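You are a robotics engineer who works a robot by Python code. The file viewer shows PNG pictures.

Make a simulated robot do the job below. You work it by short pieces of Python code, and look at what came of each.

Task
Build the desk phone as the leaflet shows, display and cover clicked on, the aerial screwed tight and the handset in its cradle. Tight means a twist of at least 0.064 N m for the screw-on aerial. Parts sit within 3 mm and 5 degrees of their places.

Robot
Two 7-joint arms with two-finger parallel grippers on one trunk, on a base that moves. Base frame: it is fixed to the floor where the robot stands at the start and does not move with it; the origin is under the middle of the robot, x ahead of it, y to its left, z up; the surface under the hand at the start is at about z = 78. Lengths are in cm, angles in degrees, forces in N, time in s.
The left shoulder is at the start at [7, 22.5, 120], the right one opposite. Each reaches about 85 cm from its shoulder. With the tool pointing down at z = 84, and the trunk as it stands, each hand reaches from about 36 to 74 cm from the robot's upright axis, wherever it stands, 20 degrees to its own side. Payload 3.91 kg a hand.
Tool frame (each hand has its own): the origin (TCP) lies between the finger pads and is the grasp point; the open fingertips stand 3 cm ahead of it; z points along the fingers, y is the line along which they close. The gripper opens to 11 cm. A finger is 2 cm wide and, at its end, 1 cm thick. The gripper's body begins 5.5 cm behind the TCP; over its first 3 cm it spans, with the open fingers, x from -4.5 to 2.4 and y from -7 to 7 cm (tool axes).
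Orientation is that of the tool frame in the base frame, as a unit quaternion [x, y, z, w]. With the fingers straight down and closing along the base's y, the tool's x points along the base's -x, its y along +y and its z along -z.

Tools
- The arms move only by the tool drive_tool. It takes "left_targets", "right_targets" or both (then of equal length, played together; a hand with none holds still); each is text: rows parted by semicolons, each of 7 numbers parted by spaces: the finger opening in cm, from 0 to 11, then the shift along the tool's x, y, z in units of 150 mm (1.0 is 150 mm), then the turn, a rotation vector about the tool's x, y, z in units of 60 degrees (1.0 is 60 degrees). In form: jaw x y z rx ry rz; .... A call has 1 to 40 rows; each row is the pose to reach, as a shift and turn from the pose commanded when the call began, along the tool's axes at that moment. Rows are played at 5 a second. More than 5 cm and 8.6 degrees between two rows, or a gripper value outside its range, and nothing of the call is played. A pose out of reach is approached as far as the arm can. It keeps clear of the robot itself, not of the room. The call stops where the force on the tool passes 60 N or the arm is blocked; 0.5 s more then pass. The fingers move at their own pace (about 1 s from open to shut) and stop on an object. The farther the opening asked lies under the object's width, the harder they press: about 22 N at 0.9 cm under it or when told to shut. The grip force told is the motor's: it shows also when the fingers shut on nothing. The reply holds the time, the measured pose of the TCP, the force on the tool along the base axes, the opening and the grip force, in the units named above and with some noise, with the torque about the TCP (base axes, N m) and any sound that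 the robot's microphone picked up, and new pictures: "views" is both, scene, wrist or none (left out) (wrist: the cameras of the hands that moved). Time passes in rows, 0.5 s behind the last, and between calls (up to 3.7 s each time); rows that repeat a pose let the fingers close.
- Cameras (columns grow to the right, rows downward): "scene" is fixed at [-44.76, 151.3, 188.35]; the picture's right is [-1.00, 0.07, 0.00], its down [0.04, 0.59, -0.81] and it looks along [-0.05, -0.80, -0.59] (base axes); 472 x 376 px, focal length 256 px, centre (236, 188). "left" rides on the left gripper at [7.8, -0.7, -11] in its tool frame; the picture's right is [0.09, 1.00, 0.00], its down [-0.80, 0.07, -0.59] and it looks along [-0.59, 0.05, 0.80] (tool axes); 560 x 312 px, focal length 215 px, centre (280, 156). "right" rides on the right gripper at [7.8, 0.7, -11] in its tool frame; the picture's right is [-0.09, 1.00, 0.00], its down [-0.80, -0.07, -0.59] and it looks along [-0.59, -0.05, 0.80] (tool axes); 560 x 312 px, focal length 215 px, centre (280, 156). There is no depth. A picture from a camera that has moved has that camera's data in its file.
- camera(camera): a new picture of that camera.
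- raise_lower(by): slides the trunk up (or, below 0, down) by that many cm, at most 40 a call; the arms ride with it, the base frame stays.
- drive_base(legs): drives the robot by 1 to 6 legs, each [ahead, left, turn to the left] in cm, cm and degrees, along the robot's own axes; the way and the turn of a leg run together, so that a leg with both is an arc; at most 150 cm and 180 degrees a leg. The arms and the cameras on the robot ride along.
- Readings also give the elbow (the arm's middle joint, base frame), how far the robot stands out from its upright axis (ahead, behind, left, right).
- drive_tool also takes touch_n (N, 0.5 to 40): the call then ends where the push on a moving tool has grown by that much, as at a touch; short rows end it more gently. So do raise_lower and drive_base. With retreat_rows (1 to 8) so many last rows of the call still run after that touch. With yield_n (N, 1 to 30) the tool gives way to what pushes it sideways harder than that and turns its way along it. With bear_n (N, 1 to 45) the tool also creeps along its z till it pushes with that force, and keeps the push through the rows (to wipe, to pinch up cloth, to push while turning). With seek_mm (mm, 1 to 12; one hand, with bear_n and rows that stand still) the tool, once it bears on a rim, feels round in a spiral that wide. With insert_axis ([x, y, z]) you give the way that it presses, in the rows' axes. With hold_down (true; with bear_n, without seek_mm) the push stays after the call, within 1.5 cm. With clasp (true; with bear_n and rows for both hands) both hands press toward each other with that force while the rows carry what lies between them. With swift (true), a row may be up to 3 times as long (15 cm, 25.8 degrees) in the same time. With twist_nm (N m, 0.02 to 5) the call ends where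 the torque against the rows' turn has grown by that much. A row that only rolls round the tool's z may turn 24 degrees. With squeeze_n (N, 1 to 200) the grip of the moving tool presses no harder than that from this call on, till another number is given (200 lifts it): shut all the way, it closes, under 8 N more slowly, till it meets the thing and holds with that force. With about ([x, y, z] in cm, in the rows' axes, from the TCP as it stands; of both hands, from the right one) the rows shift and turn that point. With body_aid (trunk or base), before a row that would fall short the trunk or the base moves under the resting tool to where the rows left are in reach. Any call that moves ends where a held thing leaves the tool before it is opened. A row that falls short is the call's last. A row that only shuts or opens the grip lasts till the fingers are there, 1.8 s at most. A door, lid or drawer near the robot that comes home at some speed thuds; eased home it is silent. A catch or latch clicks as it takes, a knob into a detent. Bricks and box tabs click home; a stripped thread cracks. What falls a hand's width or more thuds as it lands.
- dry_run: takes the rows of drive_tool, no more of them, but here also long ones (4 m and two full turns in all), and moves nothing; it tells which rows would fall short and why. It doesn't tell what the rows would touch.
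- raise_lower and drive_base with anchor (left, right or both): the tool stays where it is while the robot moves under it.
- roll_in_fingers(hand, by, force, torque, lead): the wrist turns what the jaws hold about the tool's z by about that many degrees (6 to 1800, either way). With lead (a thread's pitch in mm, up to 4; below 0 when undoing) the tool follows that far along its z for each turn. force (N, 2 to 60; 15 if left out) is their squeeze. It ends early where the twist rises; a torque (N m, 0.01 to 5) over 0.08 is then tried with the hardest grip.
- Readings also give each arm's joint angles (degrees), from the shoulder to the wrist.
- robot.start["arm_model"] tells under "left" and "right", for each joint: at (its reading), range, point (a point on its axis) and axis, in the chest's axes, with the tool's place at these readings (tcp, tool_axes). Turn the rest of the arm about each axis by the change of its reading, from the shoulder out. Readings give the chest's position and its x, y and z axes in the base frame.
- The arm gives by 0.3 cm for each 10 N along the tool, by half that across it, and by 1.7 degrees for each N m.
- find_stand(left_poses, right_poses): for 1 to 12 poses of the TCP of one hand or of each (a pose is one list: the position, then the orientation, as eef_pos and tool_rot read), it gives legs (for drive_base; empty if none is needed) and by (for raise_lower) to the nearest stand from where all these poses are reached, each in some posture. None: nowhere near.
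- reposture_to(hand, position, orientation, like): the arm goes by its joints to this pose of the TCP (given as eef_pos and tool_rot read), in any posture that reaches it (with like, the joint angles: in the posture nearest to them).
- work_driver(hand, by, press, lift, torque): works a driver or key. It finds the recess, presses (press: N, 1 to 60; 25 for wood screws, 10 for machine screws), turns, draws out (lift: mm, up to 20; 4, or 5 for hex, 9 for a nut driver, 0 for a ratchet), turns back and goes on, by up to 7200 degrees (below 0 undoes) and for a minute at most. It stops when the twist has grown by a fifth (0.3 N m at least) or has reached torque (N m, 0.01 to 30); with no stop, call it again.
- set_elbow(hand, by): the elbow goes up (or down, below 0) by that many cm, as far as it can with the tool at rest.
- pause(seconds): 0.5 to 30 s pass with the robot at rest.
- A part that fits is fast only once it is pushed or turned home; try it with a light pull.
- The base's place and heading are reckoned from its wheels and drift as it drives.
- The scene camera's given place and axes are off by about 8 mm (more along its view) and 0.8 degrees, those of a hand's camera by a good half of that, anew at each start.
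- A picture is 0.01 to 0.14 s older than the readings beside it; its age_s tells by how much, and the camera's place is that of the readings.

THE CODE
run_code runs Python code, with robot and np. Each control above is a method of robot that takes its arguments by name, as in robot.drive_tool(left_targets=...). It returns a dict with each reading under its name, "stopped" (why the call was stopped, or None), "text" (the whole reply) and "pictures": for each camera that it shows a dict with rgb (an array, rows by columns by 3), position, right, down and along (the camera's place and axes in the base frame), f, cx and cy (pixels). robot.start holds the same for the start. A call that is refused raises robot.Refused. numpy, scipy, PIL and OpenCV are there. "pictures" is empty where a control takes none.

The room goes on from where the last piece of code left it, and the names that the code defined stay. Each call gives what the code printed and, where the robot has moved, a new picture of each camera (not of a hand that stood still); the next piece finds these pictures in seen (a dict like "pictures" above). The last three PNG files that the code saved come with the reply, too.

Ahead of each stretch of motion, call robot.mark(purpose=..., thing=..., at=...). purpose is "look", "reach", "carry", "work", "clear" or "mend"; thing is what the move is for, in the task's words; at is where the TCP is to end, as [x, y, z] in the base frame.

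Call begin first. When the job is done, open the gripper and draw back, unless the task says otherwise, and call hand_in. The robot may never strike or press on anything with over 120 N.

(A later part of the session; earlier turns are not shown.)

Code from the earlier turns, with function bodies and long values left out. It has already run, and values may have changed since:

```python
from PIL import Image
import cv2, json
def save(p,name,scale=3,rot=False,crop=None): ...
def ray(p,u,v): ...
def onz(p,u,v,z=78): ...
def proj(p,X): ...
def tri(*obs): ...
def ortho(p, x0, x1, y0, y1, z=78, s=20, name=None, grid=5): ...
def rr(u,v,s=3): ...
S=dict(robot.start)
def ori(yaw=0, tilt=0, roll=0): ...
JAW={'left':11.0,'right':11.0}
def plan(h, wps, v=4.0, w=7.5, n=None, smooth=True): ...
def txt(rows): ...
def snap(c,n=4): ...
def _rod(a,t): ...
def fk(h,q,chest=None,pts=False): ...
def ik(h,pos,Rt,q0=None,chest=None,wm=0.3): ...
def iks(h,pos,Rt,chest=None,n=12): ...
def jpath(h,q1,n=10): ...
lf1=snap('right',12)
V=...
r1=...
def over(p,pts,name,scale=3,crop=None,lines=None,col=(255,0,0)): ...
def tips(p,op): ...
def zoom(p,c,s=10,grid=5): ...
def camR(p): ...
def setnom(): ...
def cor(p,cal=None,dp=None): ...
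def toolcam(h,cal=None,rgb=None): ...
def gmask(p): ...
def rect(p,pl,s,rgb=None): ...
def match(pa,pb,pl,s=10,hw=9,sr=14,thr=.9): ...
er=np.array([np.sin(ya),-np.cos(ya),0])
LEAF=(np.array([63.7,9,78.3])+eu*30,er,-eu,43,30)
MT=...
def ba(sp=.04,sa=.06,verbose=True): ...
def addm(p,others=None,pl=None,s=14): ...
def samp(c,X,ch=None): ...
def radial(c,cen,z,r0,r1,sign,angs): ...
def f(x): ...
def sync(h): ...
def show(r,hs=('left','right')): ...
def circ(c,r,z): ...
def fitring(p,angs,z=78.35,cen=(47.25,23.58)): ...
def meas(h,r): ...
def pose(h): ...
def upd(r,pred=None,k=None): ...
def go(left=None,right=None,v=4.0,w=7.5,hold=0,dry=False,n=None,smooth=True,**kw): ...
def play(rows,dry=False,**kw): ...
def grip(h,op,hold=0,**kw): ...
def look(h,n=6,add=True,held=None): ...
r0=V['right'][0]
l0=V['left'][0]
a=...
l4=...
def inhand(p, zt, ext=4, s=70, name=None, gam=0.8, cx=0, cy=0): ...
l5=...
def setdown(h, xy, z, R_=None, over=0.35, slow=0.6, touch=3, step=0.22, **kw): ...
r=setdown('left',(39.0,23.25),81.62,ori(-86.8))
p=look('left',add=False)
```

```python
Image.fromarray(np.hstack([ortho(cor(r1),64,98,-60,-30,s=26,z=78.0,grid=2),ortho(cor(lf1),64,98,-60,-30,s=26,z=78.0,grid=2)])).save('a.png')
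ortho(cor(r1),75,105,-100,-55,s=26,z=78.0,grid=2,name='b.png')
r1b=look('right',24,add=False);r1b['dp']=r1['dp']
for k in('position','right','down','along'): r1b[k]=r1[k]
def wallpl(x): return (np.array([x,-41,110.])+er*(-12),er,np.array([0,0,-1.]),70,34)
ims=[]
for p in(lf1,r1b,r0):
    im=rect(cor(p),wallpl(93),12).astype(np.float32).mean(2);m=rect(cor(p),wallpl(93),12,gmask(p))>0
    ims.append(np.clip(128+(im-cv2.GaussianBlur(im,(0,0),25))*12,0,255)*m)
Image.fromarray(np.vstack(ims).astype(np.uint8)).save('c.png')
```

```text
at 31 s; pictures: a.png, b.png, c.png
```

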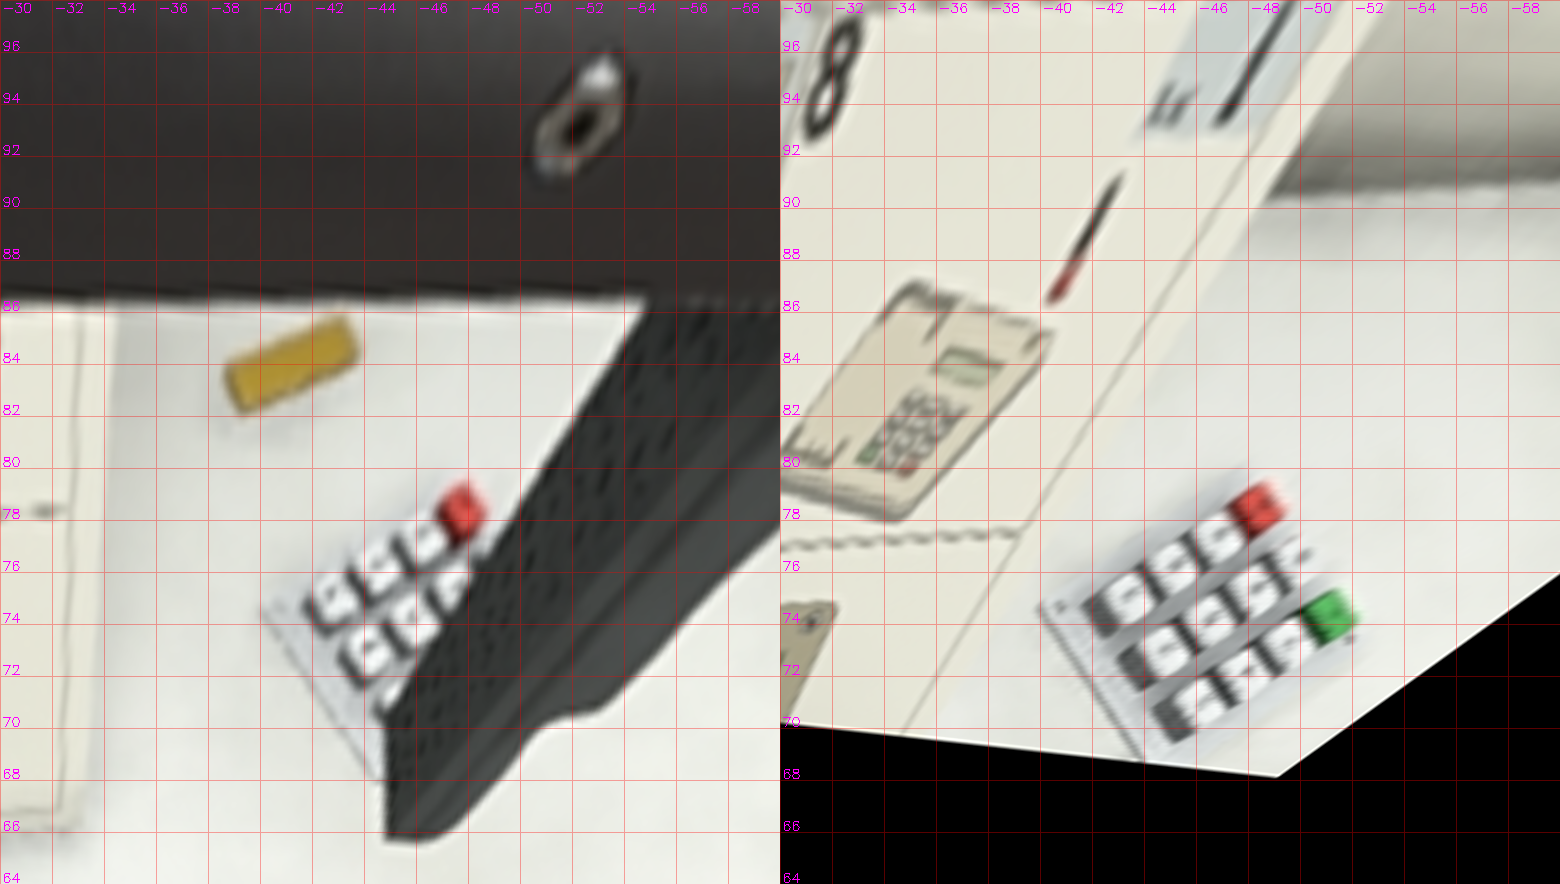

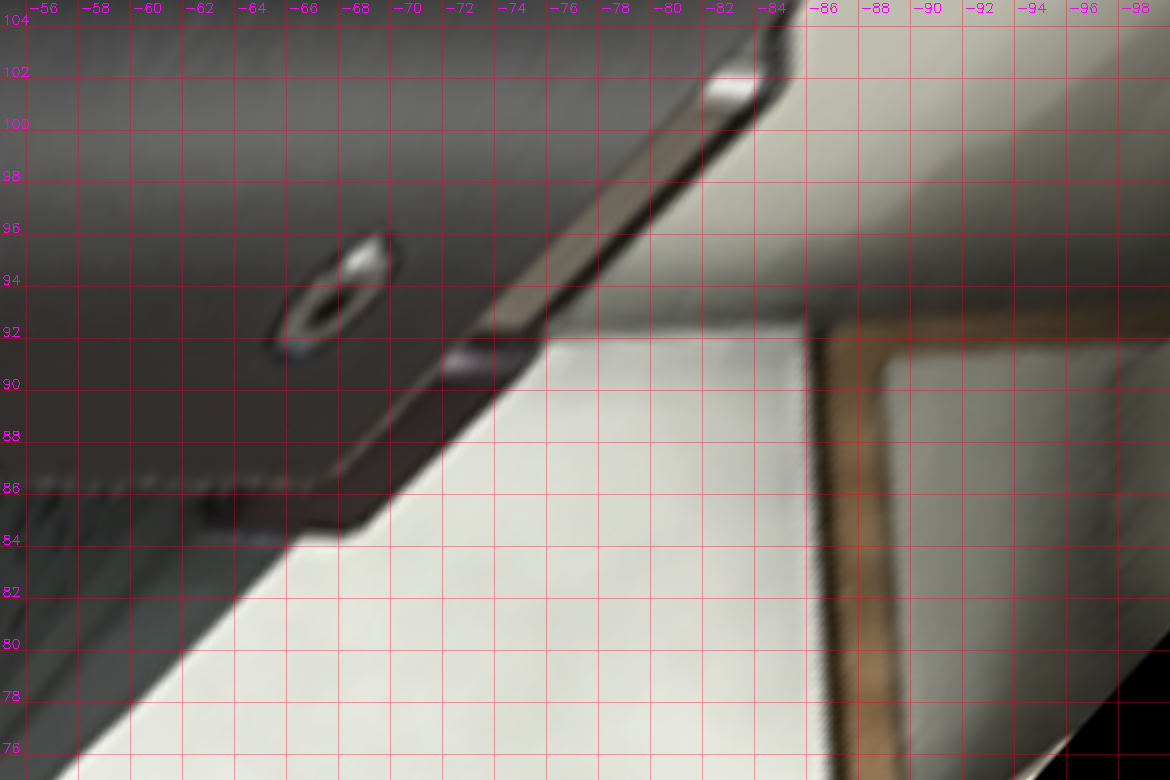

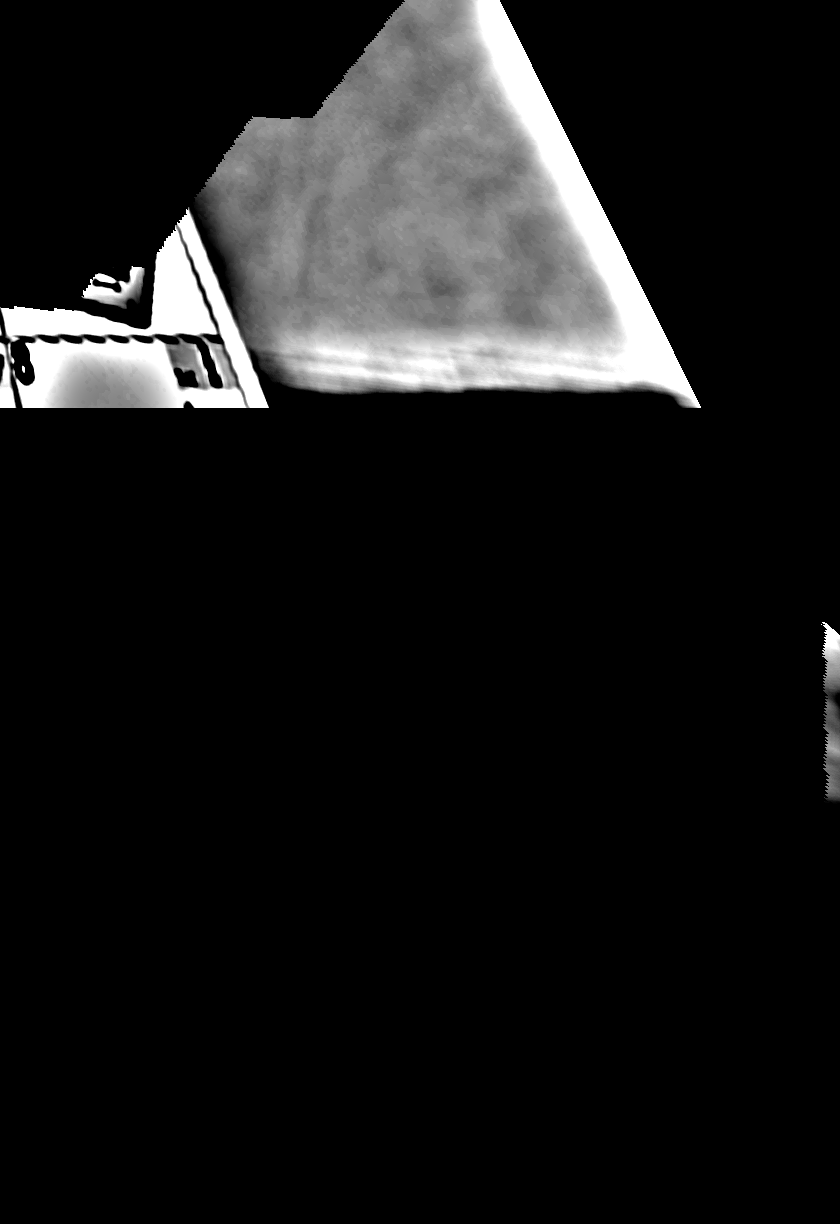

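```python
tc=toolcam('left')
for uv in [(437,342),(1303,397),(357,215),(1400,275),(370,195),(1390,243),(235,0),(1605,0)]:
    o,d=ray(tc,*rr(*uv));print(uv,[(o+d*(x-o[0])/d[0]).round(1) for x in(2.3,1.5)])
sc=snap('scene',8);save(sc,'a.png',12,crop=(40,80,140,220))
c0=np.array(S['chest position']);print(c0,S['robot x, y, heading'])
qe=np.array([100,25,-112,80,-68,0,100.])
def tst(h,p,o,b,dz=0):
    best=None
    for q7 in(140,40,-60,-150):
        q0=qe.copy();q0[6]=q7
        q,e,m=ik(h,np.array(p,float),o,q0,np.array([b[0],b[1],119.93+dz]))
        if e<.3 and q[2]<-60 and (best is None or m>best[1]): best=(q,m)
    print(h,p,'base',b,'->',None if best is None else (best[0].round(0),round(best[1]),fk(h,best[0],np.array([b[0],b[1],119.93+dz]),True)[2][[3,4]].round(0).tolist()))
for b in[(20,-35),(20,-45)]:
    tst('right',(83.7,-41,81.1),ori(115),b);tst('left',(74,-46,81.4),ori(-53),b)
for b in[(0,18),(2,22)]:
    for h,p,y in[('right',(44.9,15.3,81.4),93),('right',(59.3,-26,81.1),3),('right',(40.7,15.2,81.4),93),('right',(47,37.7,81.1),23),('right',(44.5,15.3,82.1),3),('right',(52,0,81.2),3),('left',(41,15,82.5),-177),('right',(45,-17,82),3),('right',(44,15,83),3),('right',(34.2,-3.3,83),3),('right',(51.5,11.7,85),3),('left',(45,49.5,82),0),('left',(44,23.5,84),-177)]: tst(h,p,ori(y),b)
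```

```text
(437, 342) [array([ 2.3,  5.5, -5.5]), array([ 1.5,  6.3, -4.7])]
(1303, 397) [array([ 2.3, -5.5, -5.6]), array([ 1.5, -6.2, -4.8])]
(357, 215) [array([ 2.3,  5.4, -7.4]), array([ 1.5,  6.2, -6.8])]
(1400, 275) [array([ 2.3, -5.5, -7.3]), array([ 1.5, -6.2, -6.8])]
(370, 195) [array([ 2.3,  5.1, -7.6]), array([ 1.5,  5.9, -7.1])]
(1390, 243) [array([ 2.3, -5.1, -7.7]), array([ 1.5, -5.8, -7.2])]
(235, 0) [array([ 2.3,  5.3, -9.4]), array([ 1.5,  6. , -9.1])]
(1605, 0) [array([ 2.3, -5.3, -9.7]), array([ 1.5, -6. , -9.4])]
[  0.5   -0.03 119.93] [0.27, 0.1, 0.0]
right (83.7, -41, 81.1) base (20, -35) -> (array([  85.,  -13., -147.,   24.,  -53.,   46.,   31.]), 0, [[55.0, -49.0, 116.0], [79.0, -38.0, 105.0]])
left (74, -46, 81.4) base (20, -35) -> None
right (83.7, -41, 81.1) base (20, -45) -> None
left (74, -46, 81.4) base (20, -45) -> (array([  88.,   -3., -115.,   56.,  -68.,   12.,   99.]), 16, [[56.0, -26.0, 118.0], [73.0, -47.0, 108.0]])
right (44.9, 15.3, 81.4) base (0, 18) -> (array([  93.,   12., -117.,   89.,  -64.,    3.,   74.]), 20, [[36.0, -9.0, 120.0], [45.0, 15.0, 108.0]])
right (59.3, -26, 81.1) base (0, 18) -> (array([  84.,   34., -118.,   33.,  -68.,   23.,   92.]), 16, [[32.0, -20.0, 116.0], [59.0, -23.0, 107.0]])
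right (40.7, 15.2, 81.4) base (0, 18) -> (array([  94.,   14., -118.,   98.,  -63.,   -0.,   81.]), 21, [[36.0, -10.0, 121.0], [41.0, 15.0, 108.0]])
right (47, 37.7, 81.1) base (0, 18) -> None
right (44.5, 15.3, 82.1) base (0, 18) -> (array([  89.,   14., -110.,   89.,  -69.,   -1.,  162.]), 10, [[36.0, -10.0, 119.0], [45.0, 15.0, 109.0]])
right (52, 0, 81.2) base (0, 18) -> (array([  88.,   32., -111.,   81.,  -68.,    2.,  137.]), 16, [[33.0, -19.0, 118.0], [52.0, 0.0, 108.0]])
left (41, 15, 82.5) base (0, 18) -> (array([  95.,    3., -117.,   91.,  -63.,    4.,    1.]), 21, [[37.0, 40.0, 122.0], [40.0, 15.0, 109.0]])
right (45, -17, 82) base (0, 18) -> (array([  87.,   63., -108.,   95.,  -69.,   -3.,  119.]), 15, [[22.0, -30.0, 119.0], [45.0, -17.0, 108.0]])
right (44, 15, 83) base (0, 18) -> (array([  91.,   15., -111.,   92.,  -69.,   -0.,  164.]), 8, [[36.0, -11.0, 120.0], [44.0, 15.0, 110.0]])
right (34.2, -3.3, 83) base (0, 18) -> (array([  90.,   57., -113.,  124.,  -70.,  -13.,  152.]), 14, [[25.0, -28.0, 119.0], [36.0, -4.0, 109.0]])
right (51.5, 11.7, 85) base (0, 18) -> (array([  94.,   15., -113.,   79.,  -69.,    8.,  151.]), 15, [[36.0, -10.0, 121.0], [51.0, 12.0, 111.0]])
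left (45, 49.5, 82) base (0, 18) -> (array([  88.,   59., -109.,   98.,  -69.,   -4.,  128.]), 15, [[24.0, 65.0, 119.0], [45.0, 50.0, 108.0]])
left (44, 23.5, 84) base (0, 18) -> (array([  98.,   17., -119.,   97.,  -63.,    5.,   -8.]), 21, [[36.0, 48.0, 123.0], [43.0, 23.0, 110.0]])
right (44.9, 15.3, 81.4) base (2, 22) -> (array([  93.,   20., -118.,   98.,  -63.,   -0.,   74.]), 21, [[37.0, -9.0, 121.0], [45.0, 15.0, 108.0]])
right (59.3, -26, 81.1) base (2, 22) -> (array([  84.,   39., -116.,   34.,  -68.,   22.,   88.]), 16, [[33.0, -18.0, 116.0], [59.0, -23.0, 107.0]])
right (40.7, 15.2, 81.4) base (2, 22) -> (array([  94.,   22., -118.,  107.,  -63.,   -4.,   80.]), 21, [[37.0, -10.0, 121.0], [41.0, 15.0, 108.0]])
right (47, 37.7, 81.1) base (2, 22) -> (array([  81.,  -22., -107.,   46.,  -75.,    3.,  137.]), 1, [[35.0, 13.0, 115.0], [47.0, 38.0, 108.0]])
right (44.5, 15.3, 82.1) base (2, 22) -> (array([  90.,   22., -111.,   99.,  -69.,   -4.,  162.]), 10, [[37.0, -10.0, 119.0], [45.0, 15.0, 109.0]])
right (52, 0, 81.2) base (2, 22) -> (array([  88.,   40., -111.,   87.,  -68.,   -0.,  135.]), 16, [[33.0, -18.0, 119.0], [52.0, -0.0, 108.0]])
left (41, 15, 82.5) base (2, 22) -> (array([  94.,   -4., -116.,   88.,  -64.,    5.,    5.]), 19, [[38.0, 41.0, 121.0], [40.0, 15.0, 109.0]])
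right (45, -17, 82) base (2, 22) -> (array([  84.,   70., -105.,   96.,  -70.,   -4.,  113.]), 14, [[21.0, -28.0, 118.0], [45.0, -17.0, 108.0]])
right (44, 15, 83) base (2, 22) -> (array([  91.,   23., -112.,  101.,  -69.,   -3.,  164.]), 8, [[37.0, -11.0, 120.0], [44.0, 15.0, 110.0]])
right (34.2, -3.3, 83) base (2, 22) -> (array([  85.,   68., -109.,  127.,  -72.,  -15.,  145.]), 12, [[22.0, -27.0, 118.0], [36.0, -4.0, 109.0]])
right (51.5, 11.7, 85) base (2, 22) -> (array([  95.,   23., -114.,   88.,  -69.,    5.,  151.]), 15, [[37.0, -11.0, 122.0], [51.0, 12.0, 111.0]])
left (45, 49.5, 82) base (2, 22) -> (array([  88.,   57., -110.,  104.,  -69.,   -6.,  136.]), 15, [[26.0, 69.0, 119.0], [46.0, 50.0, 108.0]])
left (44, 23.5, 84) base (2, 22) -> (array([  98.,   11., -118.,   97.,  -63.,    5.,   -2.]), 21, [[38.0, 48.0, 123.0], [43.0, 23.0, 110.0]])
at 31 s; pictures: a.png
```

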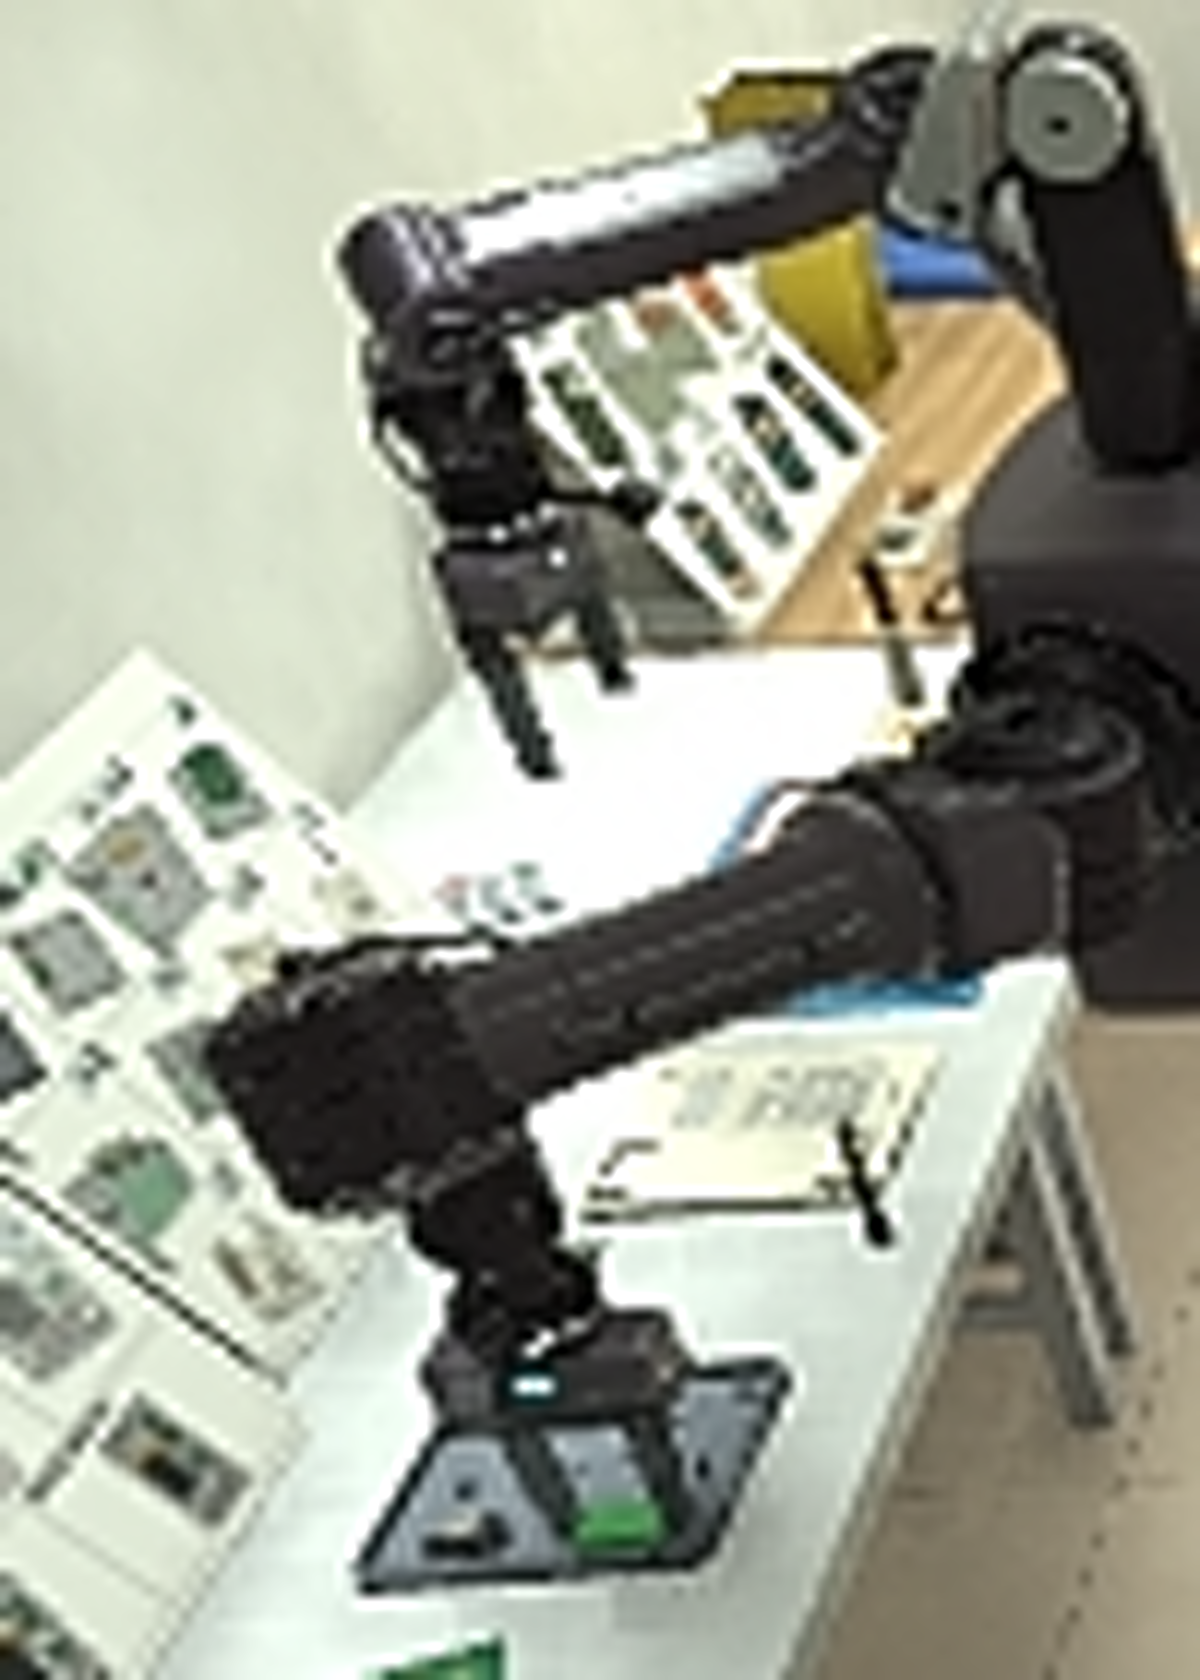

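```python
t=pose('left')[0]
a=dict(left=[((t[0],t[1],86),None,5.2),((38,20,98),ori(-62),8.5)],right=[((47,-12,99),ori(100),4.0)],w=8)
JAW['left']=5.15
if go(**a,dry=True):
    robot.mark(purpose='clear',thing='battery pack',at=[38,20,98])
    grip('left',5.15)
    go(**a)
    l6=look('left');r2=look('right');save(l6,'a.png',3,True);save(r2,'b.png',3,True)
```

```text
14 rows: every row is in reach
t 31.6 stopped: None
  left [38.98 23.27 81.71] ytr [-86.9   0.1  -0.1] F [-0.5, 0.4, -0.2] T [0.02, 0.02, 0.01] open 5.18 grip 0.1 q [  98.   53. -124.  116.  -63.   -8.   63.]
  > left_mean force: [0.18, -0.19, 0.34]
   meas-pred [ 0.02 -0.   -0.02] [-0.05  0.14 -0.08]
t 35.6 stopped: None
  left [37.95 19.96 98.  ] ytr [-61.9   0.    0.1] F [0.0, -0.7, 0.9] T [-0.01, -0.01, 0.01] open 8.36 grip 0.0 q [ 126.   51. -120.  129.  -75.   15.  102.]
  right [ 47.   -11.99  98.93] ytr [100.   -0.1   0.1] F [0.2, -0.1, -0.4] T [-0.04, 0.03, -0.04] open 4.15 grip 0.0 q [ 125.   26. -124.  106.  -66.   25.   65.]
   meas-pred [-0.15 -0.12  0.  ] [-0.01 -0.19  0.24]
   meas-pred [ 0.01  0.02 -0.19] [-0.27  0.12  0.13]
at 36 s; pictures: scene, right, left, a.png, b.png
```

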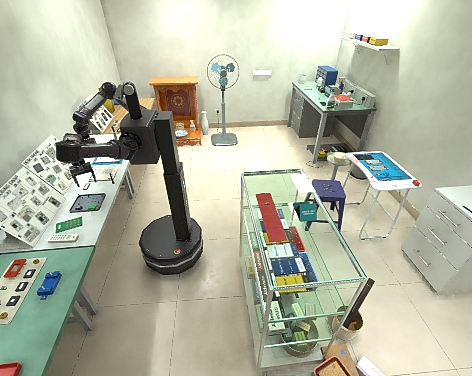

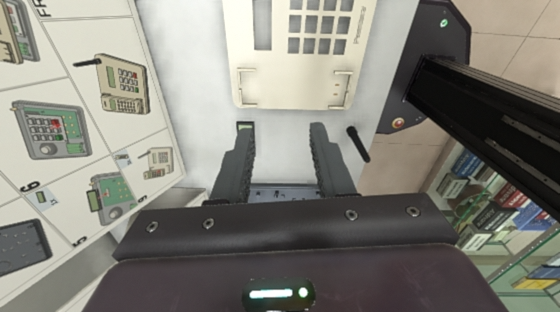

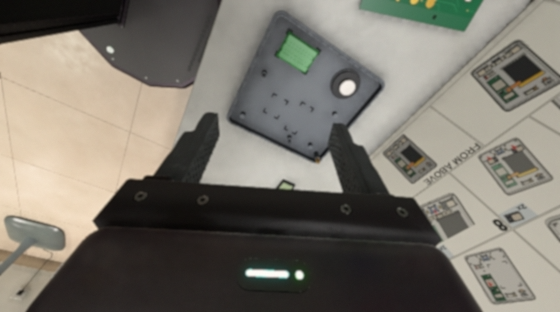

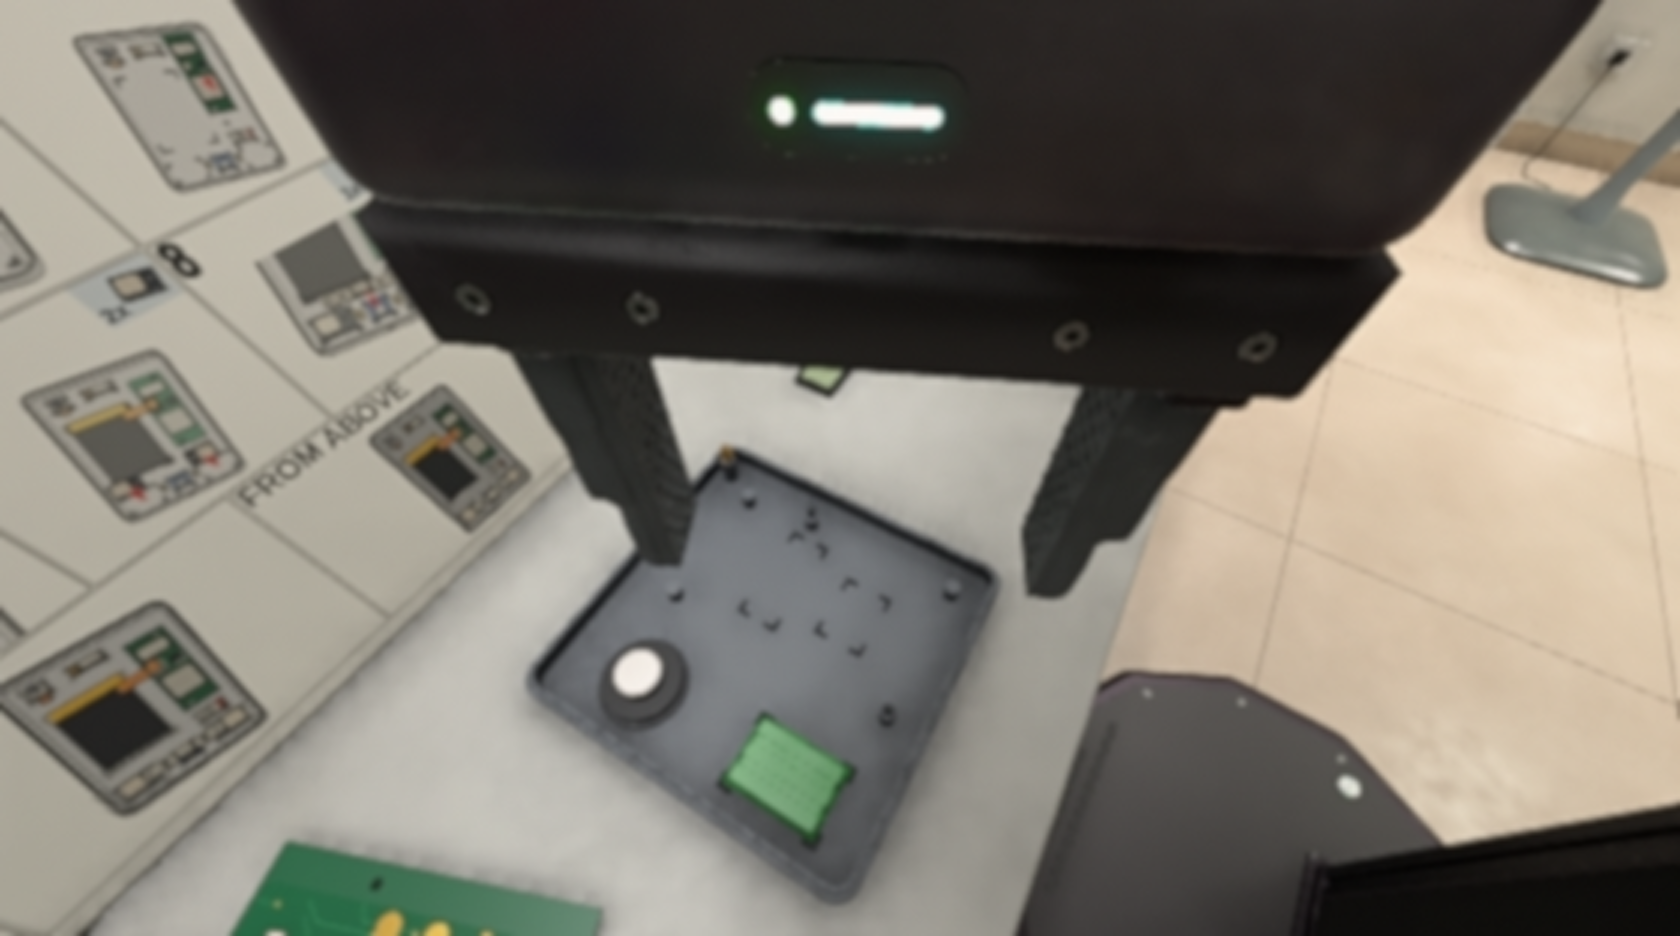

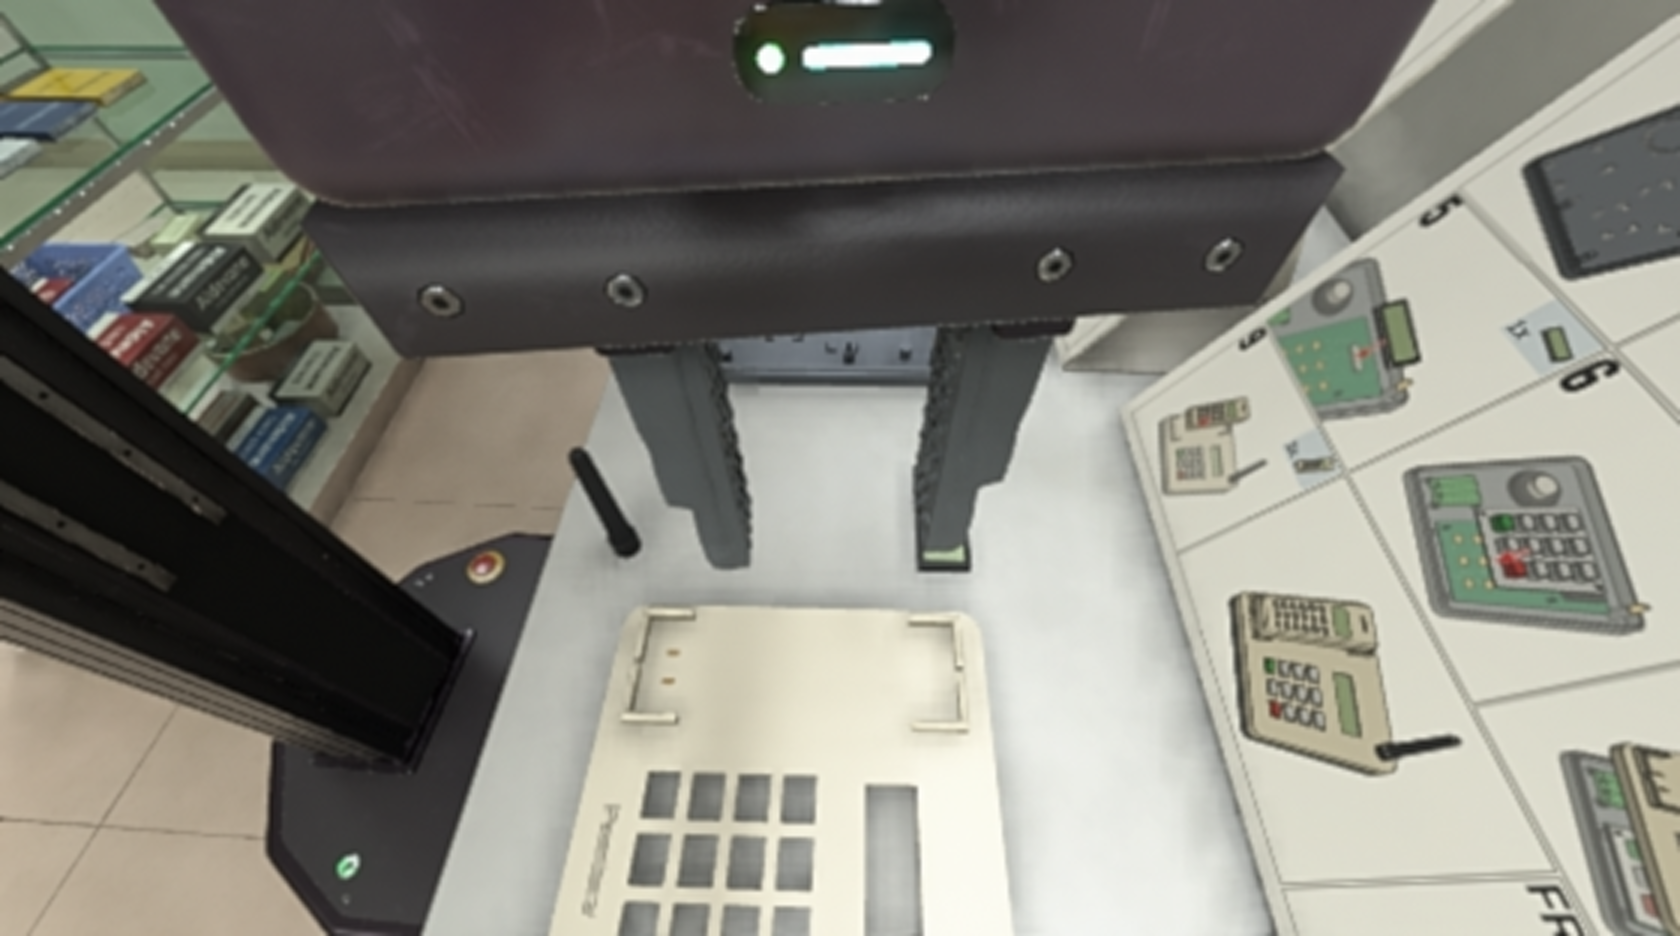

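```python
for p in(l4,l5,l6,r2):
    done=set((id(m[0]),id(m[2])) for m in MT)
    addm(p,[q for q in V['left']+V['right'] if (id(q),id(p)) not in done])
addm(r2,[lf1,r1,l0],LEAF,10)
ba(.05,.12)
Image.fromarray(np.hstack([ortho(cor(l6),33,55,8,28,s=42,z=78.35,grid=1),ortho(cor(l6),33,55,8,28,s=42,z=79.2,grid=1)])).save('a.png')
print(tri((cor(r2),*rr(470,632)),(cor(l5),*rr(1265,592))))
ortho(cor(r2),31,57,-25,6,s=42,z=79.1,grid=1,name='b.png')
```

```text
matches 15
matches 4
matches 30
matches 28
matches 31
CAL {'left': array([ 0.41,  0.37, -0.3 ,  0.1 , -0.06, -0.23]), 'right': array([ 0.81, -0.17, -0.02, -0.3 ,  0.03, -0.01])} 
sd [0.04 0.02 0.06 0.05 0.1  0.06 0.04 0.03 0.06 0.06 0.1  0.07] 
geo [ 0.94  2.99  2.3  -6.31  2.53  4.61  0.09] 
med e 0.0786029670784584 225 g rms 0.35011700302226056
[[-0.04  0.05  0.11  0.03  0.1   0.02]
 [ 0.04  0.01  0.01  0.02 -0.11 -0.08]
 [-0.03 -0.03  0.01 -0.04  0.02 -0.11]
 [ 0.01 -0.01 -0.07 -0.01  0.03  0.09]
 [ 0.04  0.02  0.01  0.08 -0.03  0.09]
 [ 0.   -0.01  0.01 -0.02 -0.01  0.02]
 [ 0.01 -0.01 -0.02 -0.06  0.03  0.  ]
 [ 0.05  0.02  0.02  0.03 -0.21  0.03]
 [-0.02 -0.01 -0.03  0.03  0.06 -0.07]
 [-0.02 -0.03 -0.02 -0.1   0.04  0.05]
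 [-0.03 -0.01 -0.03 -0.03  0.05  0.01]] [ 0.09  0.25  0.56 -0.07 -0.78  0.51  0.36  0.34 -0.2  -0.23  0.14  0.03  0.16 -0.26 -0.35  0.11 -0.58  0.1   0.53 -0.37 -0.2   0.16 -0.32 -0.64  0.29 -0.41
 -0.29  0.35 -0.26  0.24  0.37  0.12]
(array([ 6.18,  2.36, 44.98]), [array([-0., -0.]), array([-0.,  0.])])
at 36 s; pictures: a.png, b.png
```

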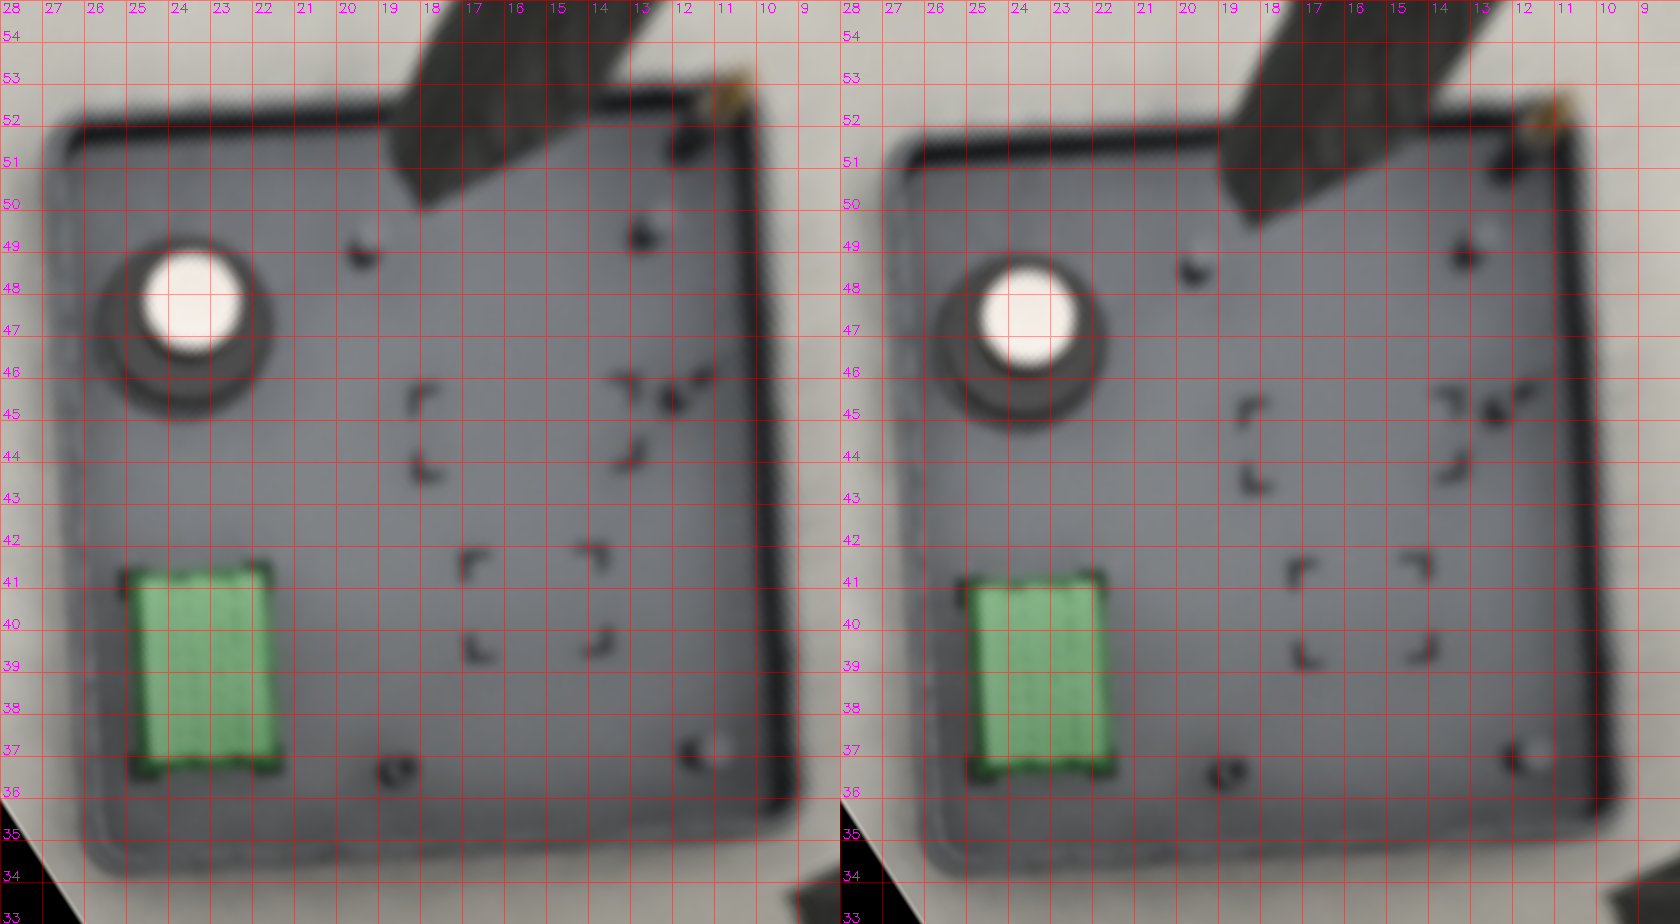

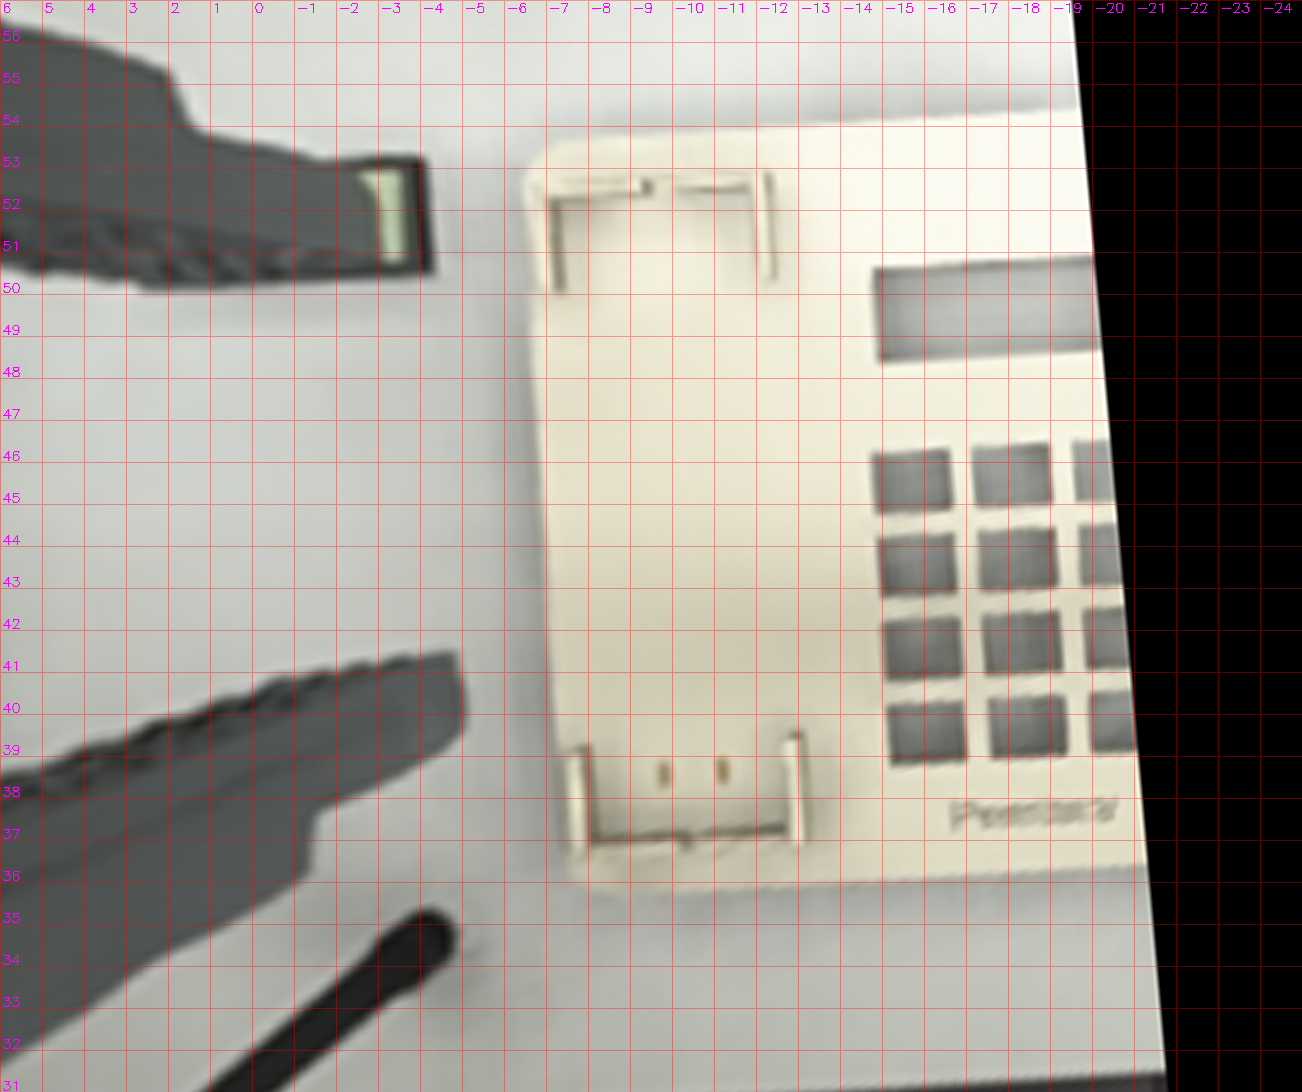

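```python
print(tri((cor(r2),*rr(470,632)),(cor(l5),*rr(1300,745))),tri((cor(r2),*rr(415,770)),(cor(l5),*rr(1265,592))))
Q=lambda p,o:[float(x) for x in list(p)+list(o.as_quat())]
print(robot.find_stand(left_poses=[Q((74,-46,81.4),ori(-53)),Q((74,-46,88),ori(-53))],right_poses=[Q((83.7,-41.3,81.1),ori(115)),Q((83.2,-41.3,88),ori(115))])['text'])
for b in[(26,-40),(28,-41),(29,-39)]:
    for z in(81.1,88): tst('right',(83.7,-41.3,z),ori(115),b);tst('left',(73.6,-45.7,z),ori(-53),b)
```

```text
(array([-5.1 ,  8.66, 26.96]), [array([-0.7, -0.2]), array([-1.,  0.])]) (array([-5.37, -8.4 , 26.36]), [array([1. , 0.2]), array([ 1.1, -0.1])])
legs: [[30.0, -45.0, 0.0]]
by: -10.0
right (83.7, -41.3, 81.1) base (26, -40) -> (array([  86.,   -5., -118.,   44.,  -67.,   17.,   28.]), 17, [[62.0, -58.0, 117.0], [82.0, -40.0, 107.0]])
left (73.6, -45.7, 81.1) base (26, -40) -> (array([  88.,   -4., -114.,   68.,  -67.,    7.,  111.]), 17, [[62.0, -22.0, 118.0], [73.0, -46.0, 108.0]])
right (83.7, -41.3, 88) base (26, -40) -> (array([  98.,   -3., -122.,   55.,  -67.,   25.,   35.]), 17, [[62.0, -59.0, 123.0], [81.0, -40.0, 114.0]])
left (73.6, -45.7, 88) base (26, -40) -> (array([ 101.,   -4., -116.,   76.,  -66.,   17.,  118.]), 18, [[62.0, -21.0, 125.0], [71.0, -46.0, 114.0]])
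right (83.7, -41.3, 81.1) base (28, -41) -> (array([  87.,   -3., -117.,   52.,  -67.,   14.,   33.]), 17, [[64.0, -60.0, 118.0], [82.0, -40.0, 107.0]])
left (73.6, -45.7, 81.1) base (28, -41) -> (array([  89.,   -1., -114.,   75.,  -67.,    5.,  115.]), 17, [[64.0, -21.0, 119.0], [73.0, -46.0, 108.0]])
right (83.7, -41.3, 88) base (28, -41) -> (array([  99.,   -1., -121.,   61.,  -66.,   23.,   40.]), 18, [[64.0, -61.0, 124.0], [81.0, -40.0, 114.0]])
left (73.6, -45.7, 88) base (28, -41) -> (array([ 102.,   -1., -116.,   83.,  -65.,   15.,  121.]), 19, [[64.0, -21.0, 125.0], [72.0, -46.0, 114.0]])
right (83.7, -41.3, 81.1) base (29, -39) -> (array([  89.,    2., -116.,   59.,  -66.,   12.,   35.]), 18, [[66.0, -61.0, 118.0], [82.0, -41.0, 107.0]])
left (73.6, -45.7, 81.1) base (29, -39) -> (array([  89.,   -4., -113.,   74.,  -67.,    5.,  117.]), 17, [[65.0, -21.0, 118.0], [73.0, -46.0, 108.0]])
right (83.7, -41.3, 88) base (29, -39) -> (array([ 100.,    3., -121.,   68.,  -65.,   21.,   41.]), 19, [[65.0, -61.0, 124.0], [81.0, -40.0, 114.0]])
left (73.6, -45.7, 88) base (29, -39) -> (array([ 101.,   -4., -115.,   82.,  -66.,   15.,  123.]), 18, [[65.0, -20.0, 125.0], [72.0, -46.0, 114.0]])
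at 36 s; pictures: scene
```

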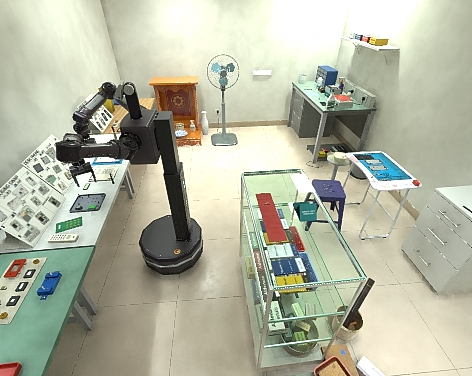

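```python
robot.mark(purpose='reach',thing='amber strip',at=[83.7,-41.2,81.1])
r=upd(robot.drive_base(legs=[[25,-40,0]]));show(r);print(r['robot x, y, heading'],r['chest position'])
l7=look('left',add=False);r3=look('right',add=False);save(l7,'a.png',3,True);save(r3,'b.png',3,True)
ortho(cor(r3),56,98,-62,-24,s=30,z=78.0,grid=2,name='c.png')
```

```text
t 38.9 stopped: None
  left [ 63.18 -19.95  97.96] ytr [-61.3   0.    0.2] F [-0.5, 0.3, 0.3] T [0.02, -0.02, 0.02] open 8.36 grip 0.0 q [ 126.   51. -121.  129.  -75.   15.  102.]
  right [ 72.33 -51.83  98.8 ] ytr [100.4  -0.3   0.2] F [0.3, -0.4, -0.7] T [0.01, 0.0, 0.01] open 4.15 grip 0.0 q [ 125.   26. -124.  106.  -66.   25.   65.]
[24.73, -40.07, 0.4] [25.84, -40.04, 119.83]
at 39 s; pictures: scene, right, left, a.png, b.png, c.png
```

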